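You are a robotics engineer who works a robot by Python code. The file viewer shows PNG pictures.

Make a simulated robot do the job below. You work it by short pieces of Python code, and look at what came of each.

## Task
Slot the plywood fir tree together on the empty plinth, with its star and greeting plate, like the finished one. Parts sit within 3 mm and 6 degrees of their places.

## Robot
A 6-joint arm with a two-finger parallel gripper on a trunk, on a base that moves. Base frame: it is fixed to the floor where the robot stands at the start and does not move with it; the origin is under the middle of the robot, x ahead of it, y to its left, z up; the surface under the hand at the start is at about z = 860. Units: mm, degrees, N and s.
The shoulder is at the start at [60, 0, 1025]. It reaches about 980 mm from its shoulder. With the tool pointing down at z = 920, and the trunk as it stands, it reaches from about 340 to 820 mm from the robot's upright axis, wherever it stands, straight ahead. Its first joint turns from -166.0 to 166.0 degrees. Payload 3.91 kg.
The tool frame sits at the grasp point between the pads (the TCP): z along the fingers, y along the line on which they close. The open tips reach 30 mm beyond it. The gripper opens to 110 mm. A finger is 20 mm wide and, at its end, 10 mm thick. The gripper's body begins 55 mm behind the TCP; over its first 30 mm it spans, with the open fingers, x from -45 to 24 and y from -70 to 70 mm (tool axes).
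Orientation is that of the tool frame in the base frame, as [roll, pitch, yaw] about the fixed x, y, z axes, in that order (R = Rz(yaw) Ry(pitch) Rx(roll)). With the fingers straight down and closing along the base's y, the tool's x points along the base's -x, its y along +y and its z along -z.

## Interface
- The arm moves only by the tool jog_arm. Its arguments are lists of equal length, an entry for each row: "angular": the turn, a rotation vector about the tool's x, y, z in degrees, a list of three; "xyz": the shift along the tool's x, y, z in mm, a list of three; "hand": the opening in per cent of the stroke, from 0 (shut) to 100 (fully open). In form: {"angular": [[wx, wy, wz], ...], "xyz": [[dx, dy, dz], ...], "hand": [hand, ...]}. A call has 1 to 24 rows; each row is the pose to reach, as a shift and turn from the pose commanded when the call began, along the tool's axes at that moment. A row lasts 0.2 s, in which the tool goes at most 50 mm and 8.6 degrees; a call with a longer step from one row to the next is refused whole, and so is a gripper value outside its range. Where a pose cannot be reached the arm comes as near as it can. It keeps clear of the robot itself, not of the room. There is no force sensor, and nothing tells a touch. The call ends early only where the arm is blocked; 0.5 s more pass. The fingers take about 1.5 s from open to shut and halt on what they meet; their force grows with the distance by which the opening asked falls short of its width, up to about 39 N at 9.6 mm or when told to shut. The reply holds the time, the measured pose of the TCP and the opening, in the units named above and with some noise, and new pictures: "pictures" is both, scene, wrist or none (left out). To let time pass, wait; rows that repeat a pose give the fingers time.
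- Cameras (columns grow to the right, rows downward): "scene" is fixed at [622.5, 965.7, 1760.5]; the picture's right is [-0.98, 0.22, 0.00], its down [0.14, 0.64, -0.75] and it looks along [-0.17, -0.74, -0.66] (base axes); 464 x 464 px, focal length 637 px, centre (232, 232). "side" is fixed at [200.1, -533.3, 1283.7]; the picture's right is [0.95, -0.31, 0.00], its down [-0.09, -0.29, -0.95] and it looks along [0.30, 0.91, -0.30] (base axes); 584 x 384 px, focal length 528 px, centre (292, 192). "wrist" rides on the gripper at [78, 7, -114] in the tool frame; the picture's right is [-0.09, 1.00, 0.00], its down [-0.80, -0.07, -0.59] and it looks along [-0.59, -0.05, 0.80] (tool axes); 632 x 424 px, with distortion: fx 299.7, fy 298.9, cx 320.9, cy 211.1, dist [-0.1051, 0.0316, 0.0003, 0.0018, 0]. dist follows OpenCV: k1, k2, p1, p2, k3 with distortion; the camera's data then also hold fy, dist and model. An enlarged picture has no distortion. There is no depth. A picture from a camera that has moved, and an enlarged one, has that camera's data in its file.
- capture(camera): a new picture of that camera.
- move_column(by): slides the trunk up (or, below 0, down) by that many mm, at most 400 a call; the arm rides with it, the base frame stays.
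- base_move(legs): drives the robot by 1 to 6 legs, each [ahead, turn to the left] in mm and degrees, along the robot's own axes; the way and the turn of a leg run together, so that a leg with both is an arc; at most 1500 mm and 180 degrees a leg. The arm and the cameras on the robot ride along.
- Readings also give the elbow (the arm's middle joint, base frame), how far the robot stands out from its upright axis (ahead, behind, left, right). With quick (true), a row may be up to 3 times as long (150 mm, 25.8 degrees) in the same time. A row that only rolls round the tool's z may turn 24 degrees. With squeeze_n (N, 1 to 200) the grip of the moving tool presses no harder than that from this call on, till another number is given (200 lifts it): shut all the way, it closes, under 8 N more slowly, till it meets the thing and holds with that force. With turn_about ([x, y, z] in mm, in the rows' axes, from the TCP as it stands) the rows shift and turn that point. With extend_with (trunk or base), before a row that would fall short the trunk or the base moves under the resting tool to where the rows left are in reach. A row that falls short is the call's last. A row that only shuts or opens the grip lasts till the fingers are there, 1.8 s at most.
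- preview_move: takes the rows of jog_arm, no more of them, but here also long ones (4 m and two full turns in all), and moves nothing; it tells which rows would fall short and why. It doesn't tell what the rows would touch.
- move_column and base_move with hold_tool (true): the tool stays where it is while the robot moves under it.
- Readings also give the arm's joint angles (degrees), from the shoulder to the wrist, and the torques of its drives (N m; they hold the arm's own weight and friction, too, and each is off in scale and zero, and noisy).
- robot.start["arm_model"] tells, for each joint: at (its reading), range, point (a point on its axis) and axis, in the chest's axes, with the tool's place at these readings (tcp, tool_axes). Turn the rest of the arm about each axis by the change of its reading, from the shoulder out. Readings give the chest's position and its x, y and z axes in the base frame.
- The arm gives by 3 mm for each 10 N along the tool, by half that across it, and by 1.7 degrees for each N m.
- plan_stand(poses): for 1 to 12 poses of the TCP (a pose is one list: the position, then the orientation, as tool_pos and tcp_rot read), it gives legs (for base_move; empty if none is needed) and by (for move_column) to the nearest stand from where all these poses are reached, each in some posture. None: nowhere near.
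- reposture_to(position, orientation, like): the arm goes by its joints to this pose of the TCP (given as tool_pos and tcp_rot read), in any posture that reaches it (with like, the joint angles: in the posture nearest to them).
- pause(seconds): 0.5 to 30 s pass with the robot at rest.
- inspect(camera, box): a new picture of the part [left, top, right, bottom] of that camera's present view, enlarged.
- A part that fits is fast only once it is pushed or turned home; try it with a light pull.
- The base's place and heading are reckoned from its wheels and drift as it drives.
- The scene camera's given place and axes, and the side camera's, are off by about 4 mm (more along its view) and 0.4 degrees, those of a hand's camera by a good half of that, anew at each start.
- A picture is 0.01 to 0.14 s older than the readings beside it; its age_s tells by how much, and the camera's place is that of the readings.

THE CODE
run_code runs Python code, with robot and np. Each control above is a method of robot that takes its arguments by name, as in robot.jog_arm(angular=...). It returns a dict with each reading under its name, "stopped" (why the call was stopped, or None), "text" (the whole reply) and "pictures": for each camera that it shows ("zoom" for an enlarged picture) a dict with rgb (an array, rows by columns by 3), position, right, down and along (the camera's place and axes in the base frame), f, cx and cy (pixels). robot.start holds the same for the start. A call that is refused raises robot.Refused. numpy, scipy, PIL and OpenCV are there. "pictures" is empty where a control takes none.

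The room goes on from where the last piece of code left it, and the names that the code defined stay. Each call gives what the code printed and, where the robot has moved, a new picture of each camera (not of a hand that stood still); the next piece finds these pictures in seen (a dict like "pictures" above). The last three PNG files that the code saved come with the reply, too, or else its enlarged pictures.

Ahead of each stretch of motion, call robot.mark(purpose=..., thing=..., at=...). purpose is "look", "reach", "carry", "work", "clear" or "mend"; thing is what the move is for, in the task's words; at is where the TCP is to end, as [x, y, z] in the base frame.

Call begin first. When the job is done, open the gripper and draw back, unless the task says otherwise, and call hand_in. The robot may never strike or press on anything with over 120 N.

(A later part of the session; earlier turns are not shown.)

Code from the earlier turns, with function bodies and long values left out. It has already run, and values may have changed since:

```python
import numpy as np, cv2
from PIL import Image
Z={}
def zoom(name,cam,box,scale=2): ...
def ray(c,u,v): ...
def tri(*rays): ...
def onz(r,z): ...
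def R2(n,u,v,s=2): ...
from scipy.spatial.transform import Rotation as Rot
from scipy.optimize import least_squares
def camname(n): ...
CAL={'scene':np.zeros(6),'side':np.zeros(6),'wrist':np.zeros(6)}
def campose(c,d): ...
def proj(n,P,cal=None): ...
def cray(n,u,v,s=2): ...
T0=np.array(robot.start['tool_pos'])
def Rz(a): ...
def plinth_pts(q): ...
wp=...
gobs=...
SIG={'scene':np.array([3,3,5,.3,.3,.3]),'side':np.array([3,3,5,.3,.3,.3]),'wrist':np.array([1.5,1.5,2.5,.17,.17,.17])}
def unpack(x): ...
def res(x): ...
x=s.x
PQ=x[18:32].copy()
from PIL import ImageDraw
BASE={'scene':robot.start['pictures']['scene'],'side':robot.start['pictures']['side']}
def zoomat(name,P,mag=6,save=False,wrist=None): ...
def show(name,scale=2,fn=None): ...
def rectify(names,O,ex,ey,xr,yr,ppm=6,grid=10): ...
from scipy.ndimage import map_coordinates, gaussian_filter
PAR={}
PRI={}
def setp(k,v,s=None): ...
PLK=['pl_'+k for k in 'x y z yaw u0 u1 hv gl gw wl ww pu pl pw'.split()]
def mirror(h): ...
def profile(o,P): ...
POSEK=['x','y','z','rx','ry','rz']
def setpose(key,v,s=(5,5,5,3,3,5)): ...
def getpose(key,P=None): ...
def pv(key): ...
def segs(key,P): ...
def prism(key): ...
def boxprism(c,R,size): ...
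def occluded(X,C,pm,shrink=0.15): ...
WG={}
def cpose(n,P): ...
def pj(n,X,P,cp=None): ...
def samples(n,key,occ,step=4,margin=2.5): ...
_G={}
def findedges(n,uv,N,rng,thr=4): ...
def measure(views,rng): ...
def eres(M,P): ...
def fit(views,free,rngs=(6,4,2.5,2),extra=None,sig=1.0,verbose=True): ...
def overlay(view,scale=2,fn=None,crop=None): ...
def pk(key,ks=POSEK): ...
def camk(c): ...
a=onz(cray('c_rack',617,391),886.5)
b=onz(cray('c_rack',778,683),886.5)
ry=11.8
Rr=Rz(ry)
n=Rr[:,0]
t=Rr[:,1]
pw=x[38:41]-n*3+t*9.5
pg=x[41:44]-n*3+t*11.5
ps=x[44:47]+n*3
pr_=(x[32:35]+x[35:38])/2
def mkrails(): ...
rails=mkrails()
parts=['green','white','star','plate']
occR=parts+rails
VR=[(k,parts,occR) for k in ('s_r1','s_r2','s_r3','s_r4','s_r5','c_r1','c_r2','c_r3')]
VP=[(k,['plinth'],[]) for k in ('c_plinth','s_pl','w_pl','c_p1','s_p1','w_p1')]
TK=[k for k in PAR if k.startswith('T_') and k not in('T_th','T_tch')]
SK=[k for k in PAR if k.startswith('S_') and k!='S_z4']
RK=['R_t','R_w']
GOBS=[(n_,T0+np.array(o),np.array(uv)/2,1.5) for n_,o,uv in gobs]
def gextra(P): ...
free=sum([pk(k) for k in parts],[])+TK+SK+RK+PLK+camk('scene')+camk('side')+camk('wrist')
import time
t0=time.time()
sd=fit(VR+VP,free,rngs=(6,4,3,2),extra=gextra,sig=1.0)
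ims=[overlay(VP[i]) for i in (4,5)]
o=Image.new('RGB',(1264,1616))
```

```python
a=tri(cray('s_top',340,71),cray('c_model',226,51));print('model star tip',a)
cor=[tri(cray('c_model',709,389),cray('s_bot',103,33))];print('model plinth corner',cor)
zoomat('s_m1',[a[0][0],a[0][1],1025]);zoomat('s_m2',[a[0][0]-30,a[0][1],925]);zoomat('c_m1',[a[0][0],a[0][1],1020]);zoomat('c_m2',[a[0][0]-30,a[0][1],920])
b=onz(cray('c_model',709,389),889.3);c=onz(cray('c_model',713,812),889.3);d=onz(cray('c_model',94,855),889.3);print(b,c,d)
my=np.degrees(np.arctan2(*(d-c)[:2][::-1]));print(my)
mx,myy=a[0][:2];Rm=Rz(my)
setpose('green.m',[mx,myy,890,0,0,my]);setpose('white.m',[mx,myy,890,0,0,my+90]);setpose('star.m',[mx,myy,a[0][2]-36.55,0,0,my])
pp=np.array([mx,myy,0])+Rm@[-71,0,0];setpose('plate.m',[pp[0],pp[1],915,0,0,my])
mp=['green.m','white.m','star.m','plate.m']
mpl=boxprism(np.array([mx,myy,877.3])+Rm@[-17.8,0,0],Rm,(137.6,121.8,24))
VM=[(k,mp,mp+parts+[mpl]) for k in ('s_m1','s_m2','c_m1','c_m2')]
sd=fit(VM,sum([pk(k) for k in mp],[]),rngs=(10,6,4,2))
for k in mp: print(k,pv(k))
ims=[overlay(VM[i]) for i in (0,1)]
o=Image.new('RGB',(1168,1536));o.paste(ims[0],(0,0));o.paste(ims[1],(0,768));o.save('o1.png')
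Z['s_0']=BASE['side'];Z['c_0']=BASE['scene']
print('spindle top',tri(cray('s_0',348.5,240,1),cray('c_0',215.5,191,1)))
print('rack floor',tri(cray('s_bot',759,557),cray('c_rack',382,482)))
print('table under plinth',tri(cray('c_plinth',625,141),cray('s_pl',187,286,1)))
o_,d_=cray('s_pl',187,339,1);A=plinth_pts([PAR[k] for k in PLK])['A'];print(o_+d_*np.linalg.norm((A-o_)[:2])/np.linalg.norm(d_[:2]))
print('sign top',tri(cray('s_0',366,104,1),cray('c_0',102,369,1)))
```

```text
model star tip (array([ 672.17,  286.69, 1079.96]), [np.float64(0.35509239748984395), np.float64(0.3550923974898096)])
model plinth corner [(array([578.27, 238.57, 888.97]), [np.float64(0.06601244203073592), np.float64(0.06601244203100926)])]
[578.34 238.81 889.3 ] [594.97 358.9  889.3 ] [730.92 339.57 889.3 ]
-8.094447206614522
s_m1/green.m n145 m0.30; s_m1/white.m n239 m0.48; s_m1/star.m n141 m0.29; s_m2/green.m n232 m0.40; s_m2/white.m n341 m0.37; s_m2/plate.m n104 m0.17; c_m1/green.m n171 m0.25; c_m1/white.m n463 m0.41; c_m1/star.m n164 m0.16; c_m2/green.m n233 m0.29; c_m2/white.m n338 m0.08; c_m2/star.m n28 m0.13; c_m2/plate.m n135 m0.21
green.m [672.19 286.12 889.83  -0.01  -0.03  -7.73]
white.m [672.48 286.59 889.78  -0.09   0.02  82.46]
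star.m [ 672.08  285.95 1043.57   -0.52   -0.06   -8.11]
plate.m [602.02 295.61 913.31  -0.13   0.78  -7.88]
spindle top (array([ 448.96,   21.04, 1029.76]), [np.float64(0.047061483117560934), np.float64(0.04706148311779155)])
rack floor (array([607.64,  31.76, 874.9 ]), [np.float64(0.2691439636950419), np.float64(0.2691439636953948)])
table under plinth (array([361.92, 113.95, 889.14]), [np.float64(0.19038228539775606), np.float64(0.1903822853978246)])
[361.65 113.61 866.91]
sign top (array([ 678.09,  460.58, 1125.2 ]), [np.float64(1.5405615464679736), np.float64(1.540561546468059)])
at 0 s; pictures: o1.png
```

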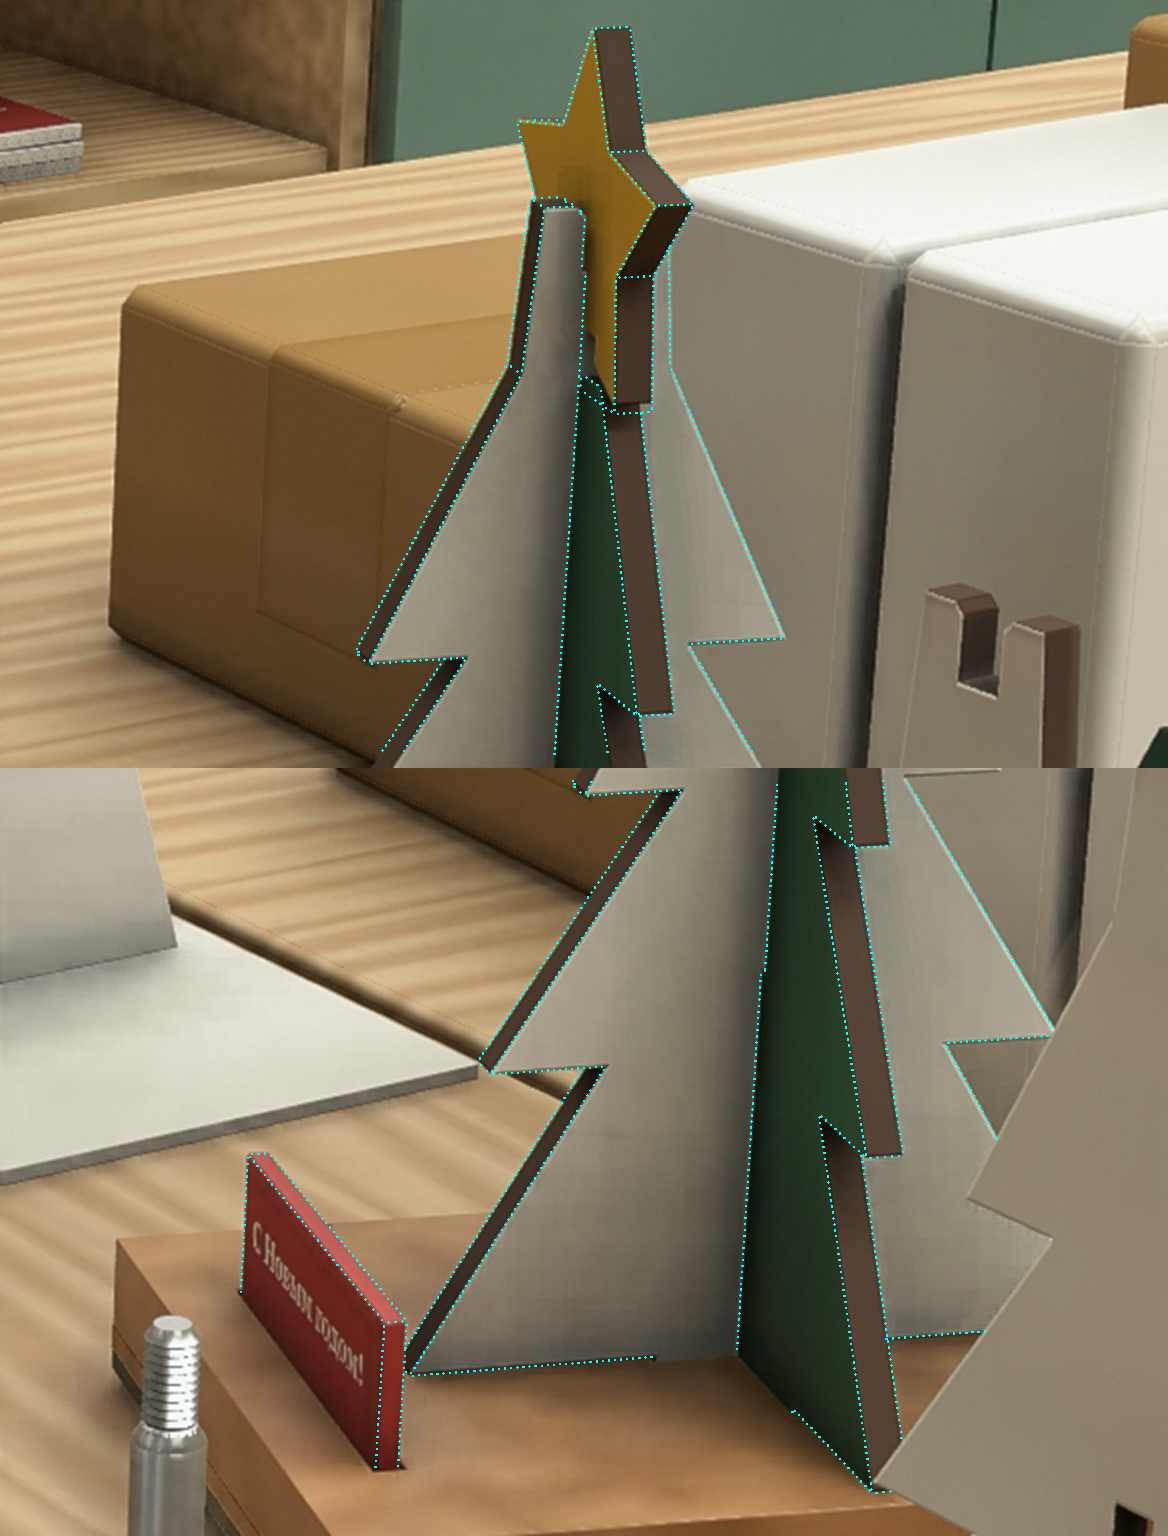

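```python
zoom('c_hand','scene',[285,70,445,250]);zoom('s_hand','side',[110,0,290,120])
def drawbox(name,boxes,T,R,scale=2):
    im=Image.open(name+'.png').convert('RGB');d=ImageDraw.Draw(im)
    for (x0,x1,y0,y1,z0,z1) in boxes:
        C=np.array([[a,b,c] for a in(x0,x1) for b in(y0,y1) for c in(z0,z1)])@R.T+T
        uv=pj(name,C,PAR)*scale
        for i in range(8):
            for b in(1,2,4):
                if not i&b: d.line([*uv[i],*uv[i|b]],fill=(255,0,0))
    im.save(name+'.png')
R0=Rot.from_euler('xyz',robot.start['tcp_rot'],degrees=True).as_matrix()
bx=[(-45,24,-70,70,-85,-55),(-45,24,-70,70,-130,-85),(-10,10,55,65,-55,30),(-10,10,-65,-55,-55,30),(77,79,6,8,-115,-113)]
drawbox('c_hand',bx,T0,R0);drawbox('s_hand',bx,T0,R0)
```

```text
c_hand (464, 464, 3) 1643.1 -110.8 417.6
s_hand (384, 584, 3) 1688.1 586.4 614.4
at 0 s; pictures: c_hand.png, s_hand.png
```

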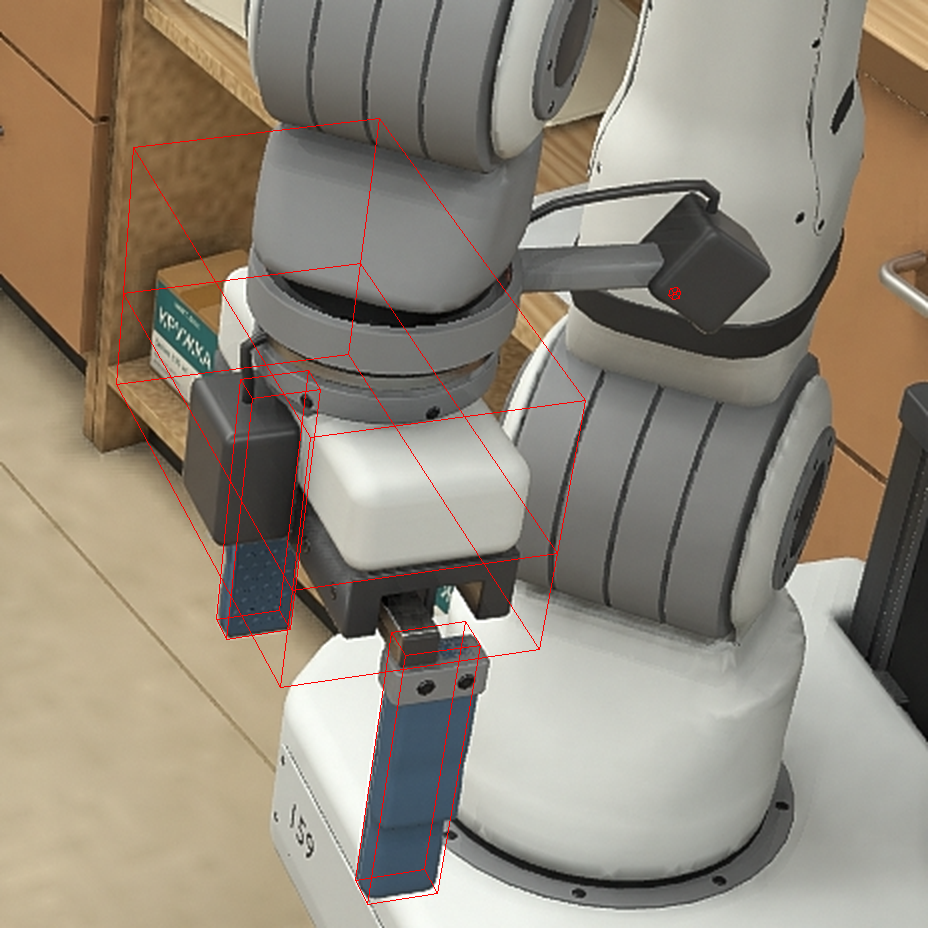

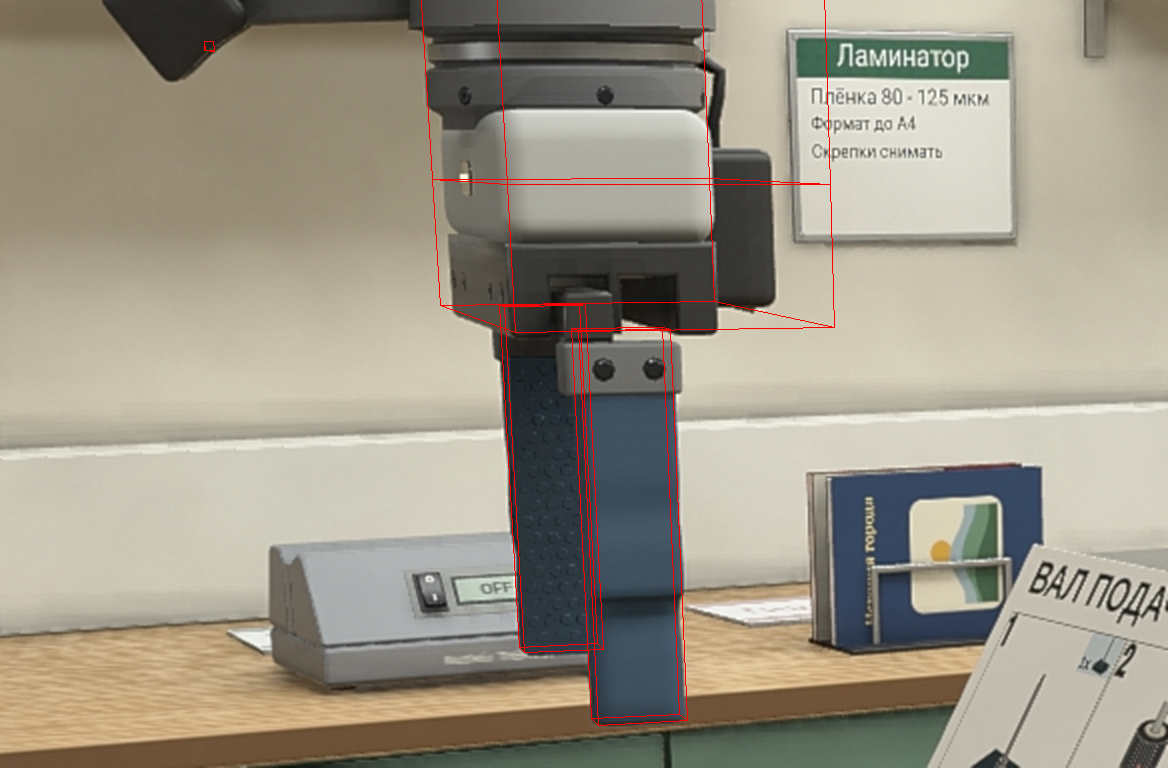

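```python
RD=np.diag([-1.,1,-1])
def Rtool(psi): return Rz(psi)@RD
CMD={'p':T0.copy(),'R':Rtool(0),'h':110.0}
LOG=[]
def rd(r): return np.array(r['tool_pos'],float),Rot.from_euler('xyz',r['tcp_rot'],degrees=True).as_matrix()
def mj(s): return s**3*(10-15*s+6*s*s)
def sm(s): s=np.clip(s,0,1);return s*s*(3-2*s)
def rounded(pts,rad):
    pts=[np.array(p,float) for p in pts];out=[pts[0]]
    for i in range(1,len(pts)-1):
        a,b,c=pts[i-1],pts[i],pts[i+1];r=rad[i-1] if hasattr(rad,'__len__') else rad
        la=np.linalg.norm(a-b);lc=np.linalg.norm(c-b)
        ra=min(r,la*(1 if i==1 else .5));rc=min(r,lc*(1 if i==len(pts)-2 else .5))
        A=b+(a-b)/la*ra;C=b+(c-b)/lc*rc
        out+=[(1-u)**2*A+2*u*(1-u)*b+u*u*C for u in np.linspace(0,1,30)]
    out.append(pts[-1]);return np.array(out)
def plan(way,R1=None,h1=None,n=10,rad=40,rw=(0,1),hw=(0,1)):
    P=rounded([CMD['p']]+list(way),rad);L=np.r_[0,np.cumsum(np.linalg.norm(np.diff(P,axis=0),axis=1))]
    R1=CMD['R'] if R1 is None else R1;h1=CMD['h'] if h1 is None else h1
    rv=Rot.from_matrix(CMD['R'].T@R1).as_rotvec();rows=[]
    for i in range(1,n+1):
        u=i/n;s=sm(u)*L[-1];p=np.array([np.interp(s,L,P[:,k]) for k in range(3)]) if L[-1]>0 else P[-1]
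        R=CMD['R']@Rot.from_rotvec(rv*sm((u-rw[0])/(rw[1]-rw[0]))).as_matrix()
        rows.append((p,R,CMD['h']+(h1-CMD['h'])*np.clip((u-hw[0])/(hw[1]-hw[0]),0,1)))
    return rows
def args(rows):
    p0,R0=CMD['p'],CMD['R']
    return dict(xyz=[(R0.T@(p-p0)).tolist() for p,R,h in rows],angular=[np.degrees(Rot.from_matrix(R0.T@R).as_rotvec()).tolist() for p,R,h in rows],hand=[float(np.clip(h/1.1,0,100)) for p,R,h in rows])
def steps(rows):
    pr=[(CMD['p'],CMD['R'],0)]+rows
    return max(np.linalg.norm(b[0]-a[0]) for a,b in zip(pr,pr[1:])),max(np.degrees(Rot.from_matrix(a[1].T@b[1]).magnitude()) for a,b in zip(pr,pr[1:]))
def report(r):
    p,R=rd(r)
    print('t',r['time'],'stopped',r['stopped'],'pos',p,'err',p-CMD['p'],'roterr',np.degrees(Rot.from_matrix(R@CMD['R'].T).as_rotvec()),'grip',r['grip_width'])
    print('  q',r['joint angles'],'tq',r['joint torques'],'chest',r['chest position'])
def go(rows,**kw):
    global LAST
    r=robot.jog_arm(**args(rows),**kw);CMD.update(p=rows[-1][0].copy(),R=rows[-1][1].copy(),h=rows[-1][2]);LAST=r;LOG.append((dict(CMD),{k:v for k,v in r.items() if k!='pictures'}));report(r)
    if r['stopped']: print(r['text'])
    return r
RY=12.13;nR=Rz(RY)[:,0];tR=Rz(RY)[:,1]
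pp=pv('plate')[:3];hov=np.r_[pp[:2],pp[2]+30+14]
rows=plan([np.r_[pp[:2],1150],hov],Rtool(RY-90),22,n=19,rad=120,rw=(0,.8),hw=(0,.7))
print(steps(rows));print(np.array([r[0] for r in rows]))
print(robot.preview_move(**args(rows))['text'])
```

```text
(np.float64(36.15422461832462), np.float64(7.672122166132093))
[[ 320.08  286.22 1191.3 ]
 [ 327.44  278.84 1189.85]
 [ 339.03  267.25 1187.59]
 [ 354.28  251.98 1184.6 ]
 [ 372.62  233.62 1181.01]
 [ 393.49  212.73 1176.93]
 [ 416.34  189.86 1172.45]
 [ 440.59  165.58 1167.71]
 [ 465.48  140.67 1161.17]
 [ 489.21  116.91 1147.76]
 [ 509.04   97.06 1125.71]
 [ 522.26   83.83 1096.73]
 [ 528.91   77.17 1065.57]
 [ 530.99   75.09 1035.93]
 [ 531.06   75.01 1009.73]
 [ 531.06   75.01  987.96]
 [ 531.06   75.01  971.41]
 [ 531.06   75.01  960.89]
 [ 531.06   75.01  957.2 ]]
every row is in reach
at 0 s; pictures: scene, wrist, side
```

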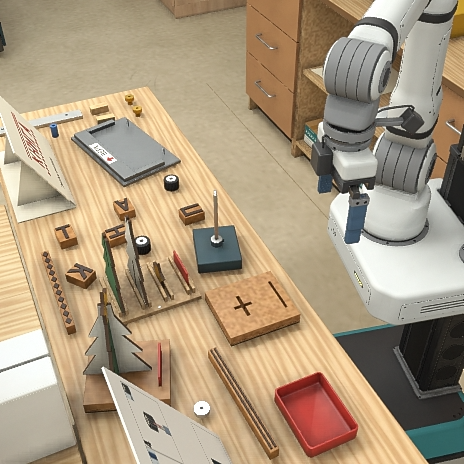

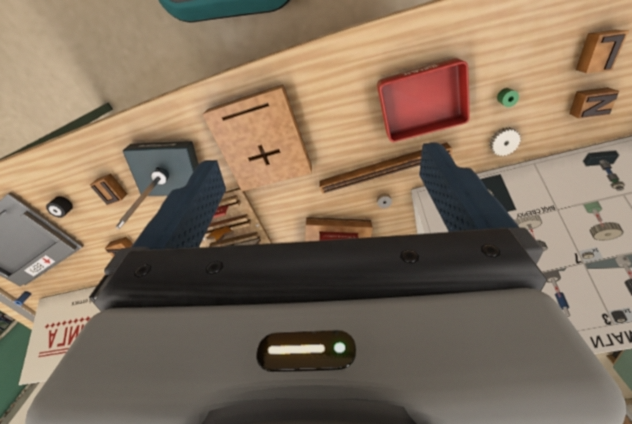

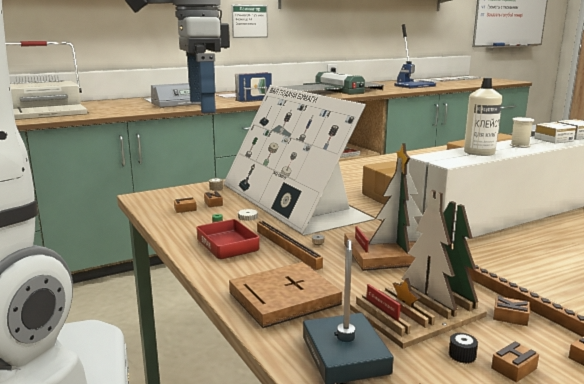

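```python
robot.mark(purpose='reach',thing='greeting plate',at=[pp[0],pp[1],926])
r=go(rows,pictures='wrist')
W=r['pictures']['wrist'];TP,TR=rd(r)
zoomat('w_a1',pp+[0,0,-5],mag=3,wrist=W,save=True)
zoomat('s_a1',pp+[0,0,15],save=True);zoomat('c_a1',pp+[0,0,15],save=True)
```

```text
t 4.2 stopped None pos [531.5  76.3 956.8] err [ 0.44  1.29 -0.4 ] roterr [-0.04  0.2   0.17] grip 22.0
  q [-9.1, 21.2, 0.0, 111.3, -0.1, 47.7, 86.8] tq [0.63, -16.38, 0.94, -6.85, 0.14, -0.03, -0.04] chest [-1.0, 0.5, 1023.4]
at 4 s; pictures: scene, wrist, side, w_a1.png, s_a1.png, c_a1.png
```

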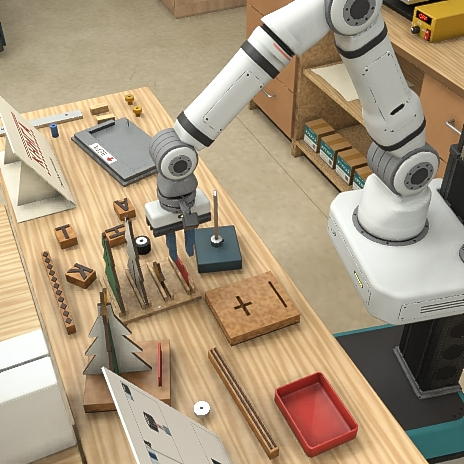

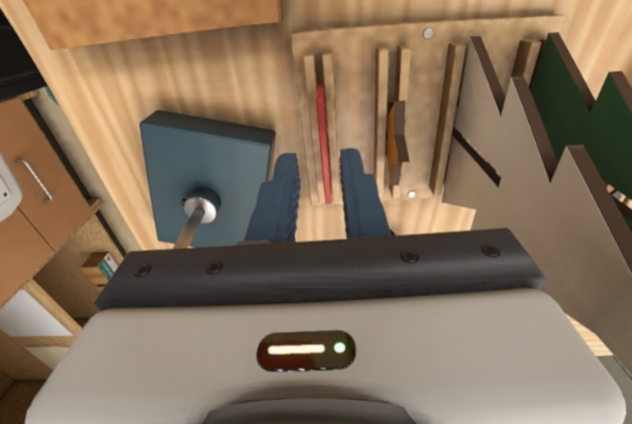

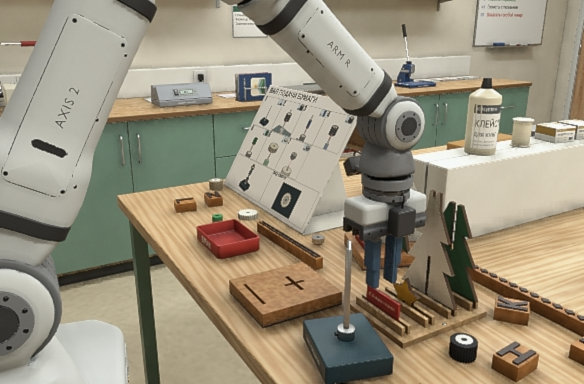

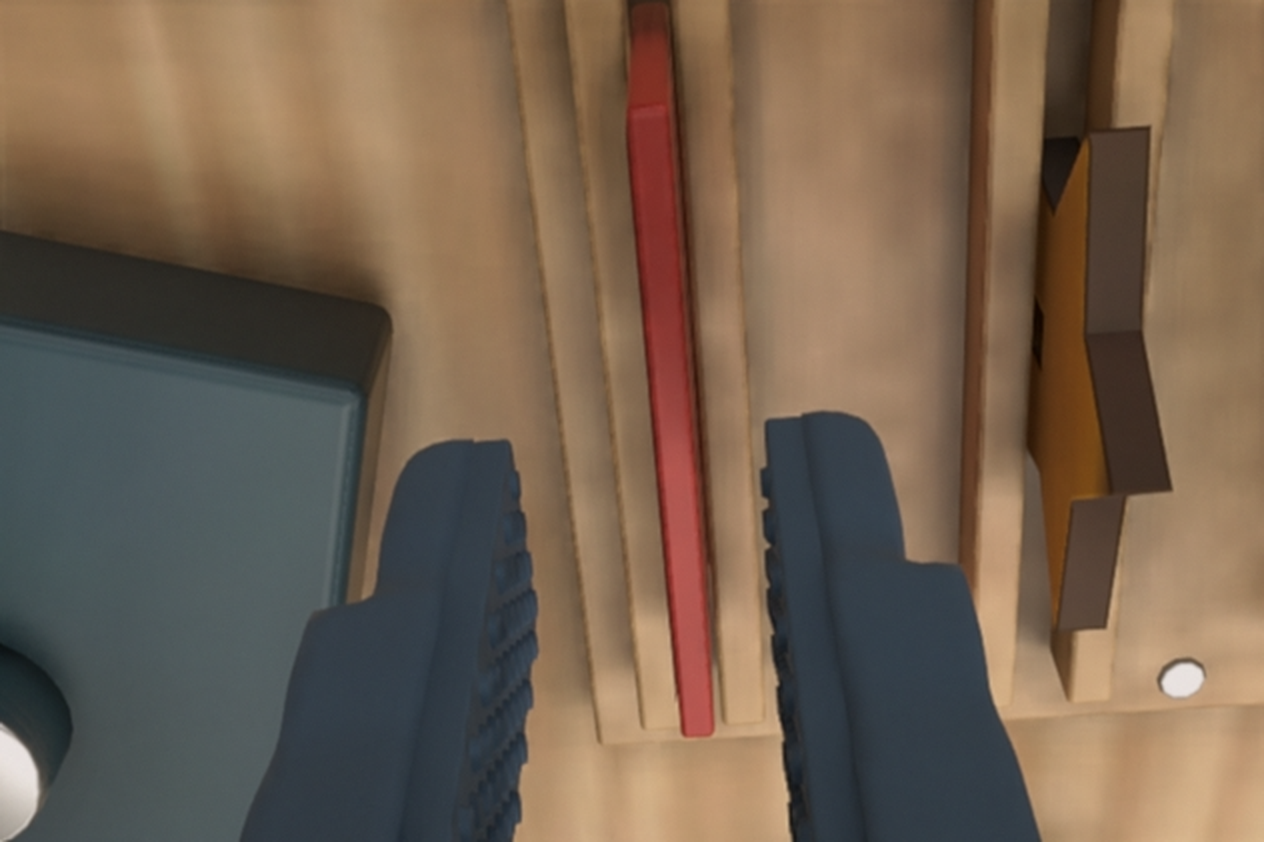

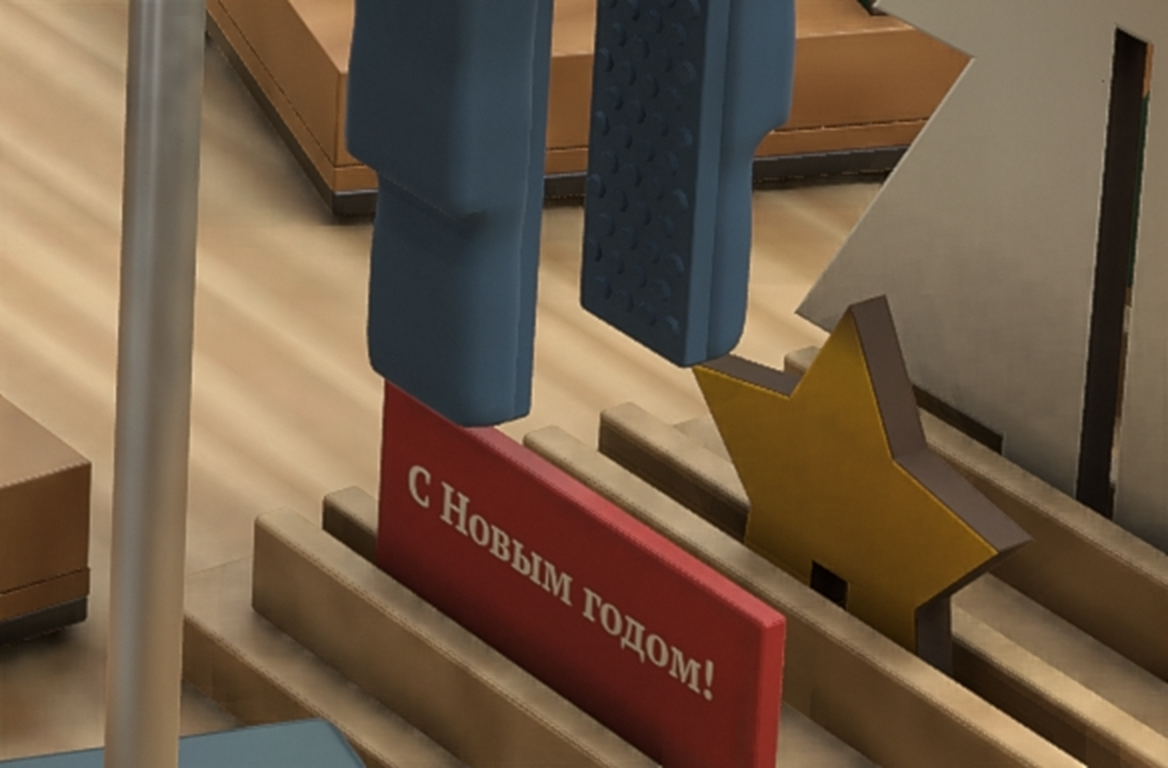

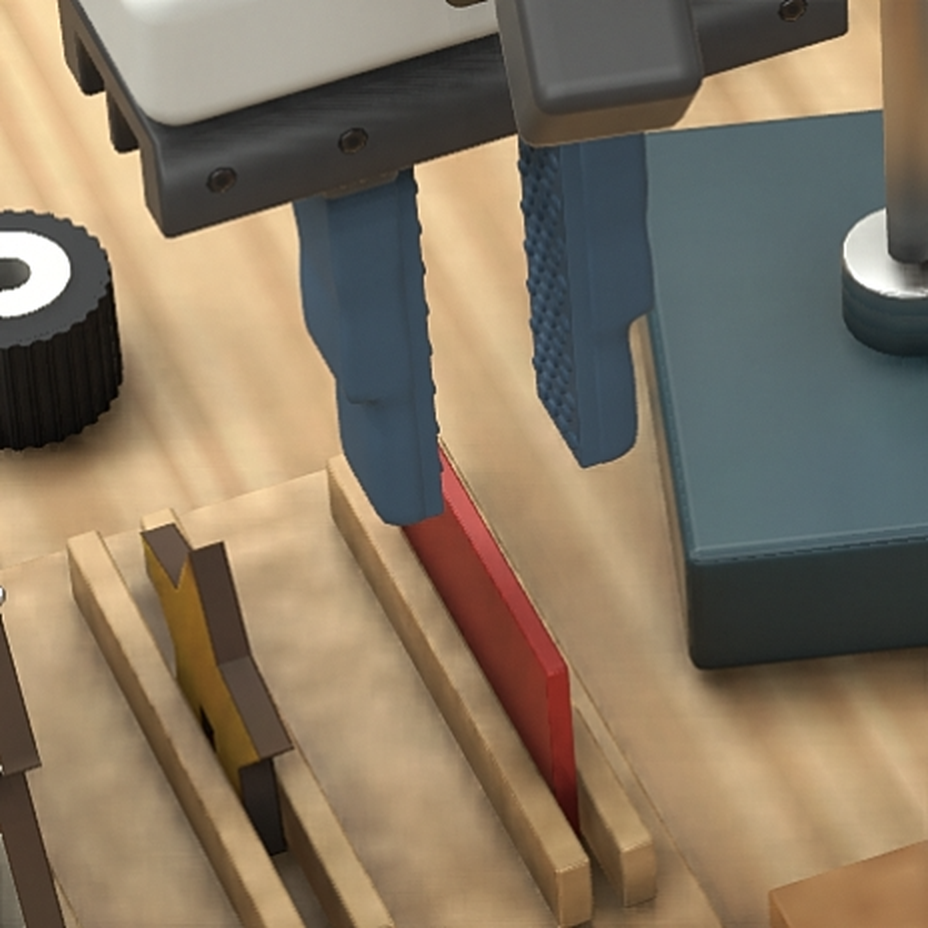

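```python
c=robot.capture(camera='wrist');print([k for k in c.keys()]);print(c['text'])
for i in range(5):
    c=robot.capture(camera='wrist');w=c['pictures']['wrist'];print(c.get('tool_pos'),c.get('tcp_rot'),w['position'],w['along'].tolist())
fo=[('w_a1',[10,-11,30],(512,440)),('w_a1',[10,11,30],(765,421)),('s_a1',[10,11,30],(581,305)),('s_a1',[-10,11,30],(687,368)),('s_a1',[-10,-11,30],(530,416)),('c_a1',[10,-11,30],(585,468)),('c_a1',[10,11,30],(443,516))]
for n_,o,uv in fo: print(n_,o,pj(n_,TP+TR@o,PAR)[0]*2,uv)
X=tri(cray('s_a1',581,305),cray('c_a1',443,516));print(X,TR.T@(X[0]-TP))
ov=overlay(('w_a1',['plate','star'],occR),fn='o1')
```

```text
['stopped', 'text', 'taken', 'pictures']
taken
None None [ 522.   152.6 1071.5] [0.0733, -0.5918, -0.8027]
None None [ 522.   152.6 1071.5] [0.0733, -0.5918, -0.8027]
None None [ 522.   152.6 1071.5] [0.0733, -0.5918, -0.8027]
None None [ 522.   152.6 1071.5] [0.0733, -0.5918, -0.8027]
None None [ 522.   152.6 1071.5] [0.0733, -0.5918, -0.8027]
w_a1 [10, -11, 30] [507.29 419.34] (512, 440)
w_a1 [10, 11, 30] [749.18 400.9 ] (765, 421)
s_a1 [10, 11, 30] [599.18 330.69] (581, 305)
s_a1 [-10, 11, 30] [708.58 398.1 ] (687, 368)
s_a1 [-10, -11, 30] [564.21 442.55] (530, 416)
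c_a1 [10, -11, 30] [558.92 491.52] (585, 468)
c_a1 [10, 11, 30] [428.34 533.08] (443, 516)
(array([537.56,  88.86, 930.38]), [np.float64(0.021594919292012134), np.float64(0.021594919292053785)]) [10.98  8.69 26.39]
at 4 s; pictures: o1.png
```

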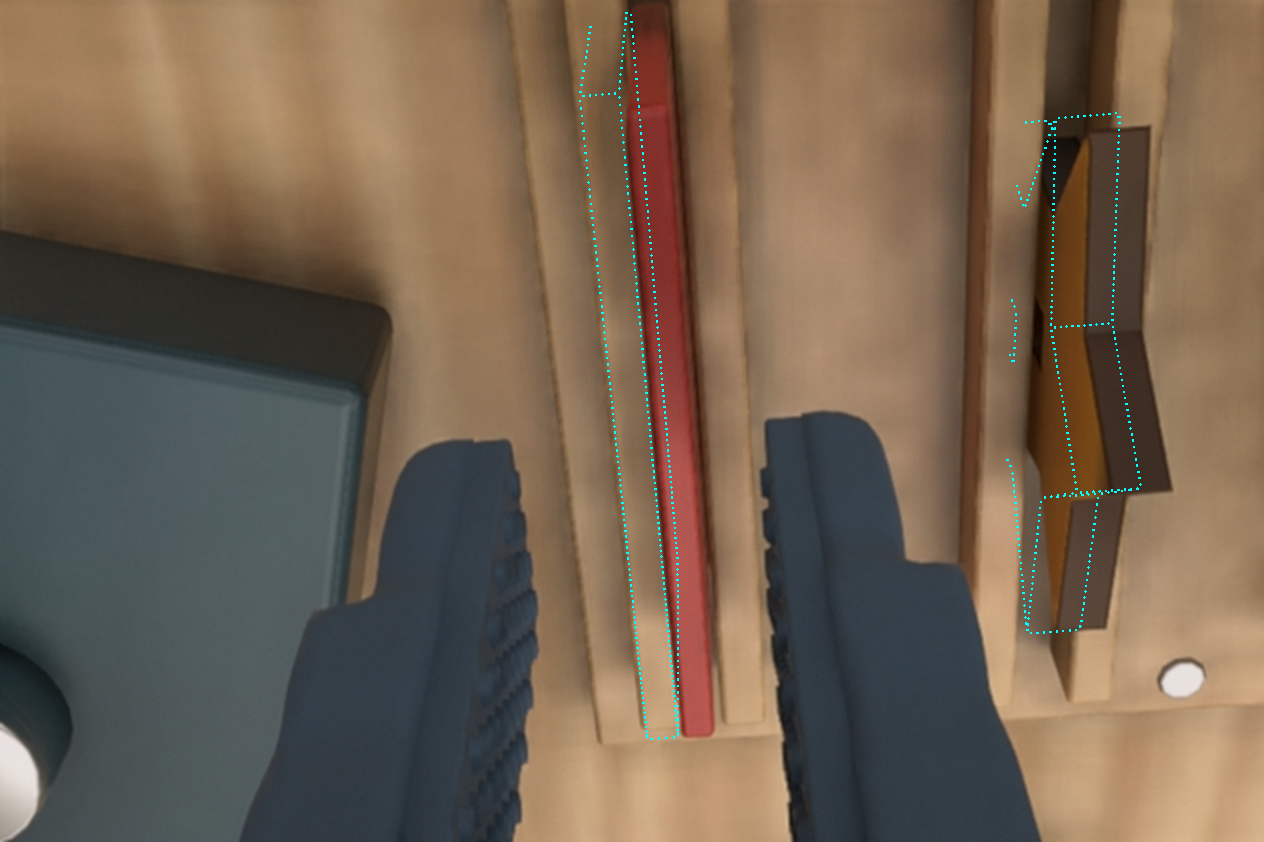

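```python
def mount(w,p,R):
    pc,Rc=campose(w,np.zeros(6));return R.T@(pc-p),R.T@Rc
m0=mount(robot.start['pictures']['wrist'],T0,R0);m1=mount(W,TP,TR);m2=mount(Z['w_a1'],TP,TR)
for m in(m0,m1,m2):print(m[0],np.degrees(Rot.from_matrix(m[1]).as_rotvec()))
PM=(m0[0]+m1[0])/2;RM=Rot.from_matrix([m0[1],m1[1]]).mean().as_matrix()
STOP={}
def addstop(key,w,s=(2,2,2,.25,.25,.25),init=None):
    pc,Rc=campose(w,np.zeros(6));R=Rc@RM.T;STOP[key]=(pc-R@PM,R)
    for i in range(6): PAR[f'{key}{i}']=0. if init is None else init[i];PRI[f'{key}{i}']=(0,s[i])
def toolpose(key,P=None):
    P=P or PAR;d=np.array([P[f'{key}{i}'] for i in range(6)]);p,R=STOP[key]
    return p+d[:3],Rot.from_rotvec(np.radians(d[3:])).as_matrix()@R
def cpose(n,P):
    cam=camname(n);d=np.array([P[f'{cam}{i}'] for i in range(6)])
    if cam!='wrist': return campose(Z[n],d)
    p,R=toolpose(WG[n],P);Rc=R@RM
    return p+R@PM+Rc@d[:3],Rc@Rot.from_rotvec(np.radians(d[3:])).as_matrix()
addstop('K0_',robot.start['pictures']['wrist']);addstop('K1_',Z['w_a1'])
WG.update(w_pl='K0_',w_p1='K0_',w_a1='K1_')
zoomat('w_a2',TP+TR@[10,0,30],mag=6,wrist=W);zoomat('w_a3',pv('white')[:3]+[0,0,50],mag=2.2,wrist=W);zoomat('w_a4',pv('green')[:3]+[0,30,50],mag=3,wrist=W)
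WG.update(w_a2='K1_',w_a3='K1_',w_a4='K1_')
setp('F_x',9.7,.5);setp('F_y',.5,.5);setp('F_z',29,1)
FO=[('w_a1','K1_',22,(1,-1),(512,440)),('w_a1','K1_',22,(1,1),(765,421)),('s_a1','K1_',22,(1,1),(581,305)),('s_a1','K1_',22,(-1,1),(687,368)),('s_a1','K1_',22,(-1,-1),(530,416)),('c_a1','K1_',22,(1,-1),(585,468)),('c_a1','K1_',22,(1,1),(443,516)),
('c_grip','K0_',110,(1,-1),(320,330)),('c_grip','K0_',110,(-1,-1),(197,348)),('s_grip','K0_',110,(1,1),(448,599)),('w_pl','K0_',110,(1,-1),(318,601)),('w_pl','K0_',110,(-1,-1),(385,808))]
def fextra(P):
    r=[]
    for n_,k,w,(sx,sy),uv in FO:
        p,R=toolpose(k,P);r.append((pj(n_,p+R@[sx*P['F_x'],sy*(w/2+P['F_y']),P['F_z']],P)[0]-np.array(uv)/2)/1.0)
    return np.concatenate(r)
# coarse start for this stop from picked points
PO=[('w_a1','plate',[0,35.08,0],(648,106)),('w_a1','plate',[0,-35.08,0],(697,737)),('w_a1','star',[0,0,36.55],(1141,493)),('w_a1','star',[0,28.07,16.18],(1119,129)),('w_a1','star',[0,-28.07,16.18],(1082,629))]
def pextra(P):
    r=[]
    for n_,k,o,uv in PO:
        p,R=getpose(k,P);r.append((pj(n_,p+R@o,P)[0]-np.array(uv)/2)/1.0)
    return np.concatenate(r)
def solve(free,f):
    x0=np.array([PAR[k] for k in free])
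    def g(d):
        P=dict(PAR);P.update(zip(free,x0+d));return np.r_[f(P),[(P[k]-PRI[k][0])/PRI[k][1] for k in free if k in PRI]]
    s=least_squares(g,np.zeros(len(free)));PAR.update(zip(free,x0+s.x));return s
s=solve(camk('K1_')+camk('K0_')+camk('wrist')+['F_x','F_y','F_z'],lambda P:np.r_[fextra(P),pextra(P),np.concatenate([(pj('w_pl',plinth_pts([P[k] for k in PLK])[k_],P)[0]-np.array(v)/2) for k_,v in wp.items()])])
print(s.fun[:34]);print([np.array([PAR[k] for k in camk(c)]) for c in('K0_','K1_','wrist')],PAR['F_x'],PAR['F_y'],PAR['F_z'])
overlay(('w_a3',parts,occR),fn='o1');overlay(('w_a1',parts,occR),fn='o2');show('w_a2')
```

```text
[  78.     5.9 -114.1] [-27.72 -30.17  91.52]
[  76.57    6.57 -114.72] [-27.71 -30.22  91.4 ]
[  76.57    6.57 -114.72] [-27.71 -30.22  91.4 ]
[ 0.16  0.02  0.78 -0.76 -0.23 -0.14 -0.07  0.74  1.67  0.2  -1.3   0.31  0.47 -1.52  0.21 -0.01 -0.45 -0.17 -0.13 -0.2  -0.76  0.63 -0.76 -1.22 -0.03  2.
  1.41 -0.97  0.17 -0.23  0.09 -0.1  -0.57  0.38]
[array([ 0.47, -0.01, -1.1 , -0.17, -0.15,  0.06]), array([-3.84,  0.92,  2.64, -0.04, -0.01,  0.1 ]), array([ 1.08,  0.69, -2.23, -0.07, -0.02, -0.03])] 9.707943659743012 0.6664445348982229 29.08672601381621
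at 4 s; pictures: o1.png, o2.png, w_a2.png
```

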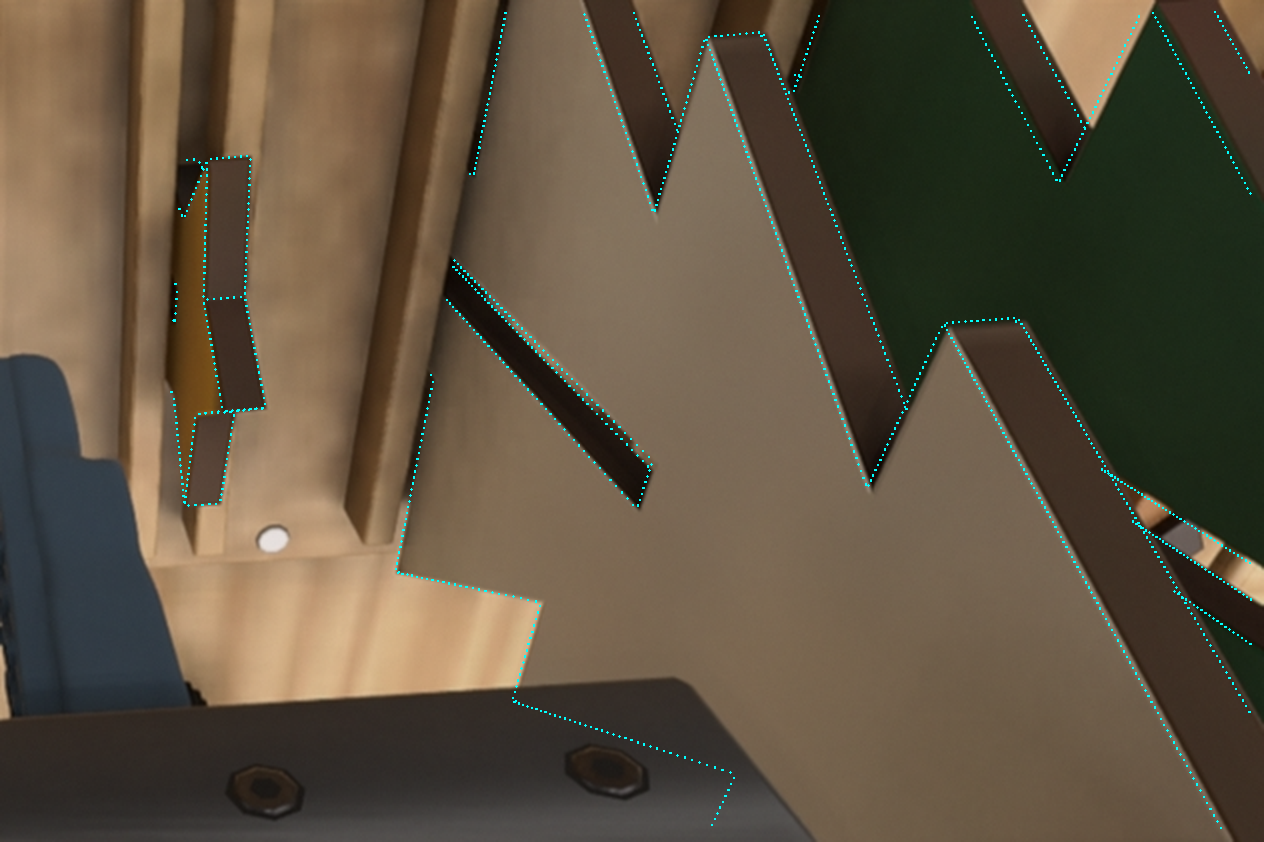

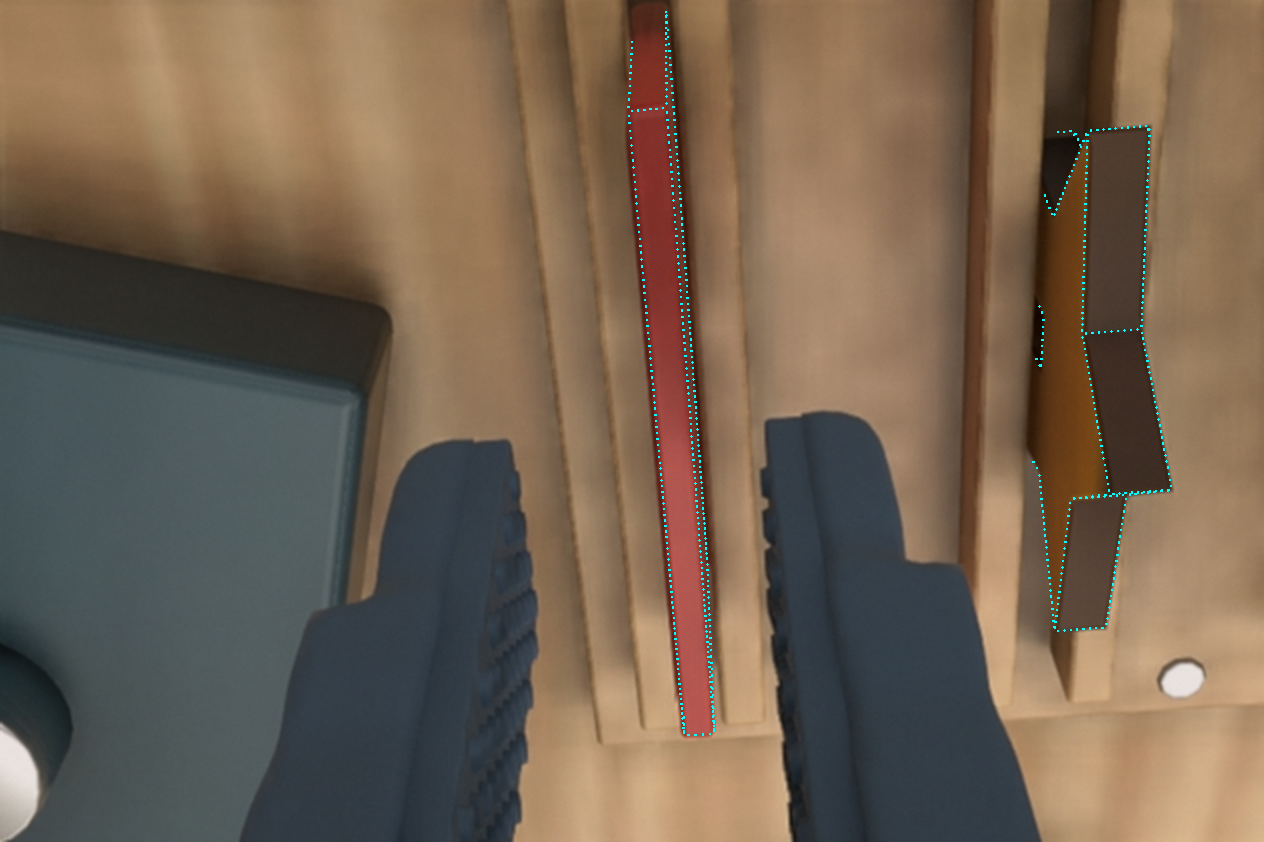

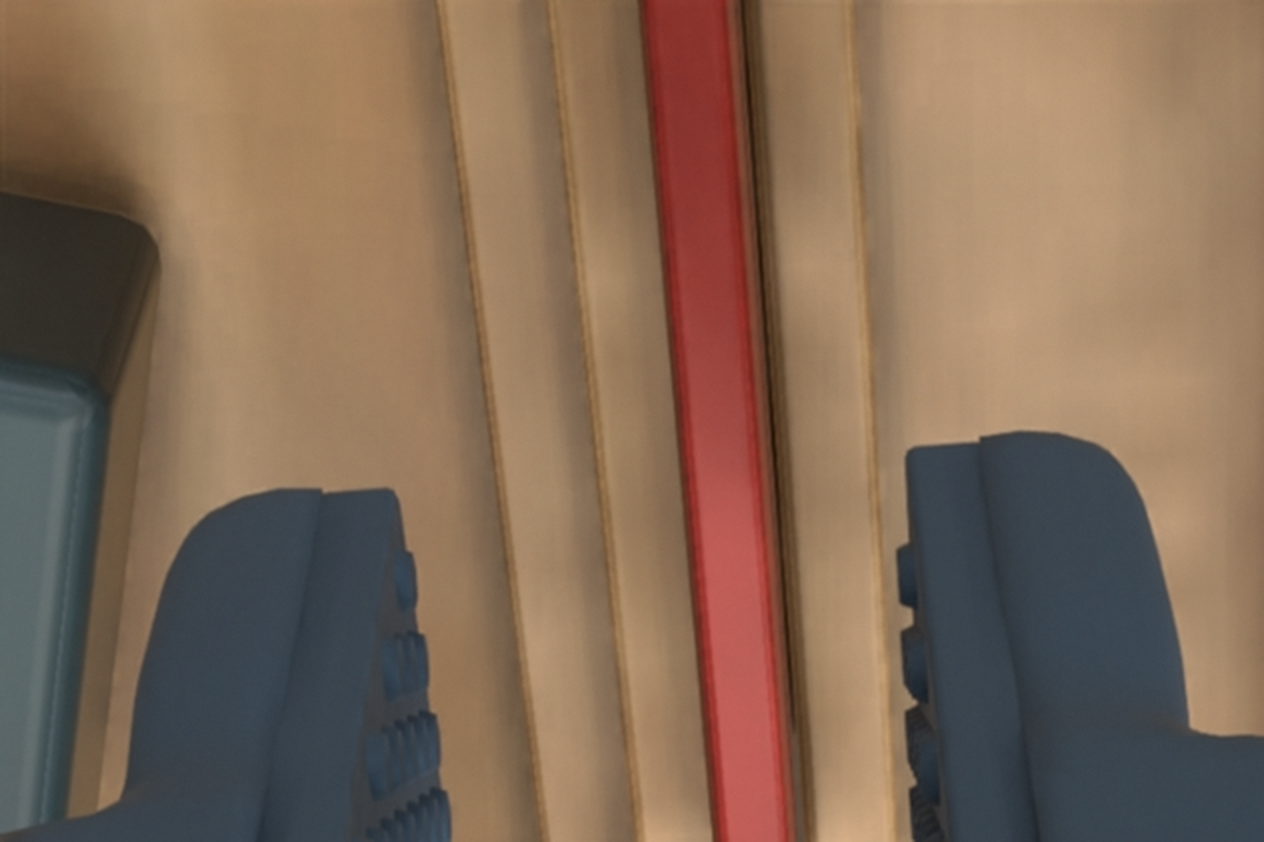

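```python
def gocc(key,w,cam=False):
    p,R=toolpose(key);B=[(-11.5,11.5,w/2-.1,w/2+11,12,31),(-12.5,12.5,w/2-.1,w/2+17,-55,14),(-11.5,11.5,-w/2-11,-w/2+.1,12,31),(-12.5,12.5,-w/2-17,-w/2+.1,-55,14),(-25,25,-57,57,-105,-53),(-46,-20,-25,25,-100,-57)]
    if cam: B+=[(62,108,-12,26,-145,-102),(30,80,-5,18,-135,-112),(-42,42,-42,42,-250,-100)]
    return [boxprism(p+R@[(a+b)/2,(c+d)/2,(e+f)/2],R,(b-a,d-c,f-e)) for a,b,c,d,e,f in B]
PAR['T_th']=15.3;PAR['R_h']=38.7;PAR['S_z4']=-16.5
g1=gocc('K1_',22)
VW1=[(k,parts,occR+g1) for k in('w_a1','w_a3','w_a4')]+[('w_a2',['plate'],occR+g1)]
FO+=[('w_a2','K1_',22,(1,-1),(395,488)),('w_a2','K1_',22,(1,1),(906,449))]
free=sum([pk(k) for k in parts],[])+TK+SK+RK+PLK+camk('scene')+camk('side')+camk('wrist')+camk('K0_')+camk('K1_')+['F_x','F_y','F_z']
t0=time.time()
sd=fit(VR+VP+VW1,free,rngs=(5,3,2),extra=fextra)
print(time.time()-t0)
for k in parts: print(k,pv(k))
print({k:round(float(PAR[k]),2) for k in TK+SK+RK+PLK+['F_x','F_y','F_z']});print(CAL);print(fextra(PAR))
print([np.array([PAR[k] for k in camk(c)]) for c in('K0_','K1_')])
def rel(key,stop):
    p,R=toolpose(stop);q,Q=getpose(key);return R.T@(q-p),R.T@Q
def offs(stop):
    p,R=toolpose(stop);return p-CMD['p'],np.degrees(Rot.from_matrix(R@CMD['R'].T).as_rotvec())
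print('plate in tool',rel('plate','K1_'));print('true - cmd',offs('K1_'))
```

```text
s_r1/green n350 m0.42; s_r1/white n295 m0.11; s_r2/green n326 m0.38; s_r2/white n493 m0.11; s_r2/star n89 m0.10; s_r3/green n139 m0.31; s_r3/white n350 m0.13; s_r3/star n164 m0.10; s_r3/plate n67 m0.24; s_r4/green n1 m2.14; s_r4/white n151 m0.22; s_r4/star n162 m0.08; s_r4/plate n178 m0.12; s_r5/green n434 m0.41; s_r5/white n345 m0.10; c_r1/green n307 m0.12; c_r1/white n348 m0.10; c_r1/star n25 m0.11; c_r2/green n418 m0.12; c_r2/white n386 m0.08; c_r2/star n81 m0.06; c_r3/white n343 m0.08; c_r3/star n108 m0.11; c_r3/plate n106 m0.13; c_plinth/plinth n389 m0.07; s_pl/plinth n347 m0.09; w_pl/plinth n421 m0.12; c_p1/plinth n449 m0.08; s_p1/plinth n495 m0.08; w_p1/plinth n513 m0.11; w_a1/star n205 m0.10; w_a1/plate n182 m0.68; w_a3/green n144 m0.53; w_a3/white n500 m0.21; w_a3/star n131 m0.13; w_a4/green n242 m0.14; w_a4/white n571 m0.23; w_a2/plate n188 m0.09
62.47953248023987
green [663.84 102.28 888.07  -0.    -0.01  12.14]
white [620.23  92.95 888.1   -0.02  -0.03  12.16]
star [576.64  83.56 889.24  -0.01  -0.03  12.14]
plate [533.    74.19 911.65  -0.04   0.01  12.25]
{'T_t': 5.88, 'T_y1': 57.55, 'T_y2': 27.82, 'T_z2': 49.71, 'T_y3': 46.61, 'T_y4': 18.0, 'T_z4': 94.19, 'T_y5': 33.82, 'T_y6': 11.95, 'T_z6': 138.89, 'T_y7': 9.83, 'T_z7': 164.68, 'T_sw': 6.71, 'T_nz': 154.81, 'T_wsz': 63.68, 'T_gsz': 63.64, 'T_wtab': 16.94, 'T_gtab': 25.71, 'T_ch': 1.51, 'S_t': 5.9, 'S_z0': 36.75, 'S_y1': 9.3, 'S_z1': 19.95, 'S_y2': 28.25, 'S_z2': 16.27, 'S_y3': 15.0, 'S_z3': 2.1, 'S_y4': 17.5, 'S_sw': 6.44, 'R_t': 3.48, 'R_w': 35.31, 'pl_x': 436.27, 'pl_y': 189.98, 'pl_z': 887.6, 'pl_yaw': 11.39, 'pl_u0': -87.07, 'pl_u1': 51.28, 'pl_hv': 61.31, 'pl_gl': 52.85, 'pl_gw': 7.04, 'pl_wl': 35.0, 'pl_ww': 6.96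, 'pl_pu': -71.35, 'pl_pl': 72.71, 'pl_pw': 5.23, 'F_x': 9.76, 'F_y': 0.68, 'F_z': 29.29}
{'scene': array([-1.18, -1.25, -0.61, -0.01, -0.39,  0.1 ]), 'side': array([-2.93, -0.11, -0.87,  0.04, -0.11, -0.04]), 'wrist': array([ 1.28,  0.59, -2.2 , -0.05, -0.04, -0.05])}
[-0.67 -0.02  0.03 -0.78 -0.53 -0.04 -0.38  0.64  1.62  0.09 -1.4   0.77  0.65 -1.25  0.33  0.57 -0.43  0.6   0.78 -0.99 -1.5   0.47 -1.31 -0.89  0.82  0.6
  0.51 -0.48]
[array([ 1.56,  1.33, -0.74, -0.41,  0.02,  0.15]), array([-1.97,  0.22,  1.34, -0.17, -0.11,  0.15])]
plate in tool (array([-2.1 ,  2.7 , 46.82]), array([[-0.,  1., -0.],
       [ 1.,  0., -0.],
       [-0., -0., -1.]]))
true - cmd (array([-1.06,  0.84,  1.27]), array([-0.24,  0.12,  0.36]))
at 4 s; pictures: none, as the robot has not moved
```

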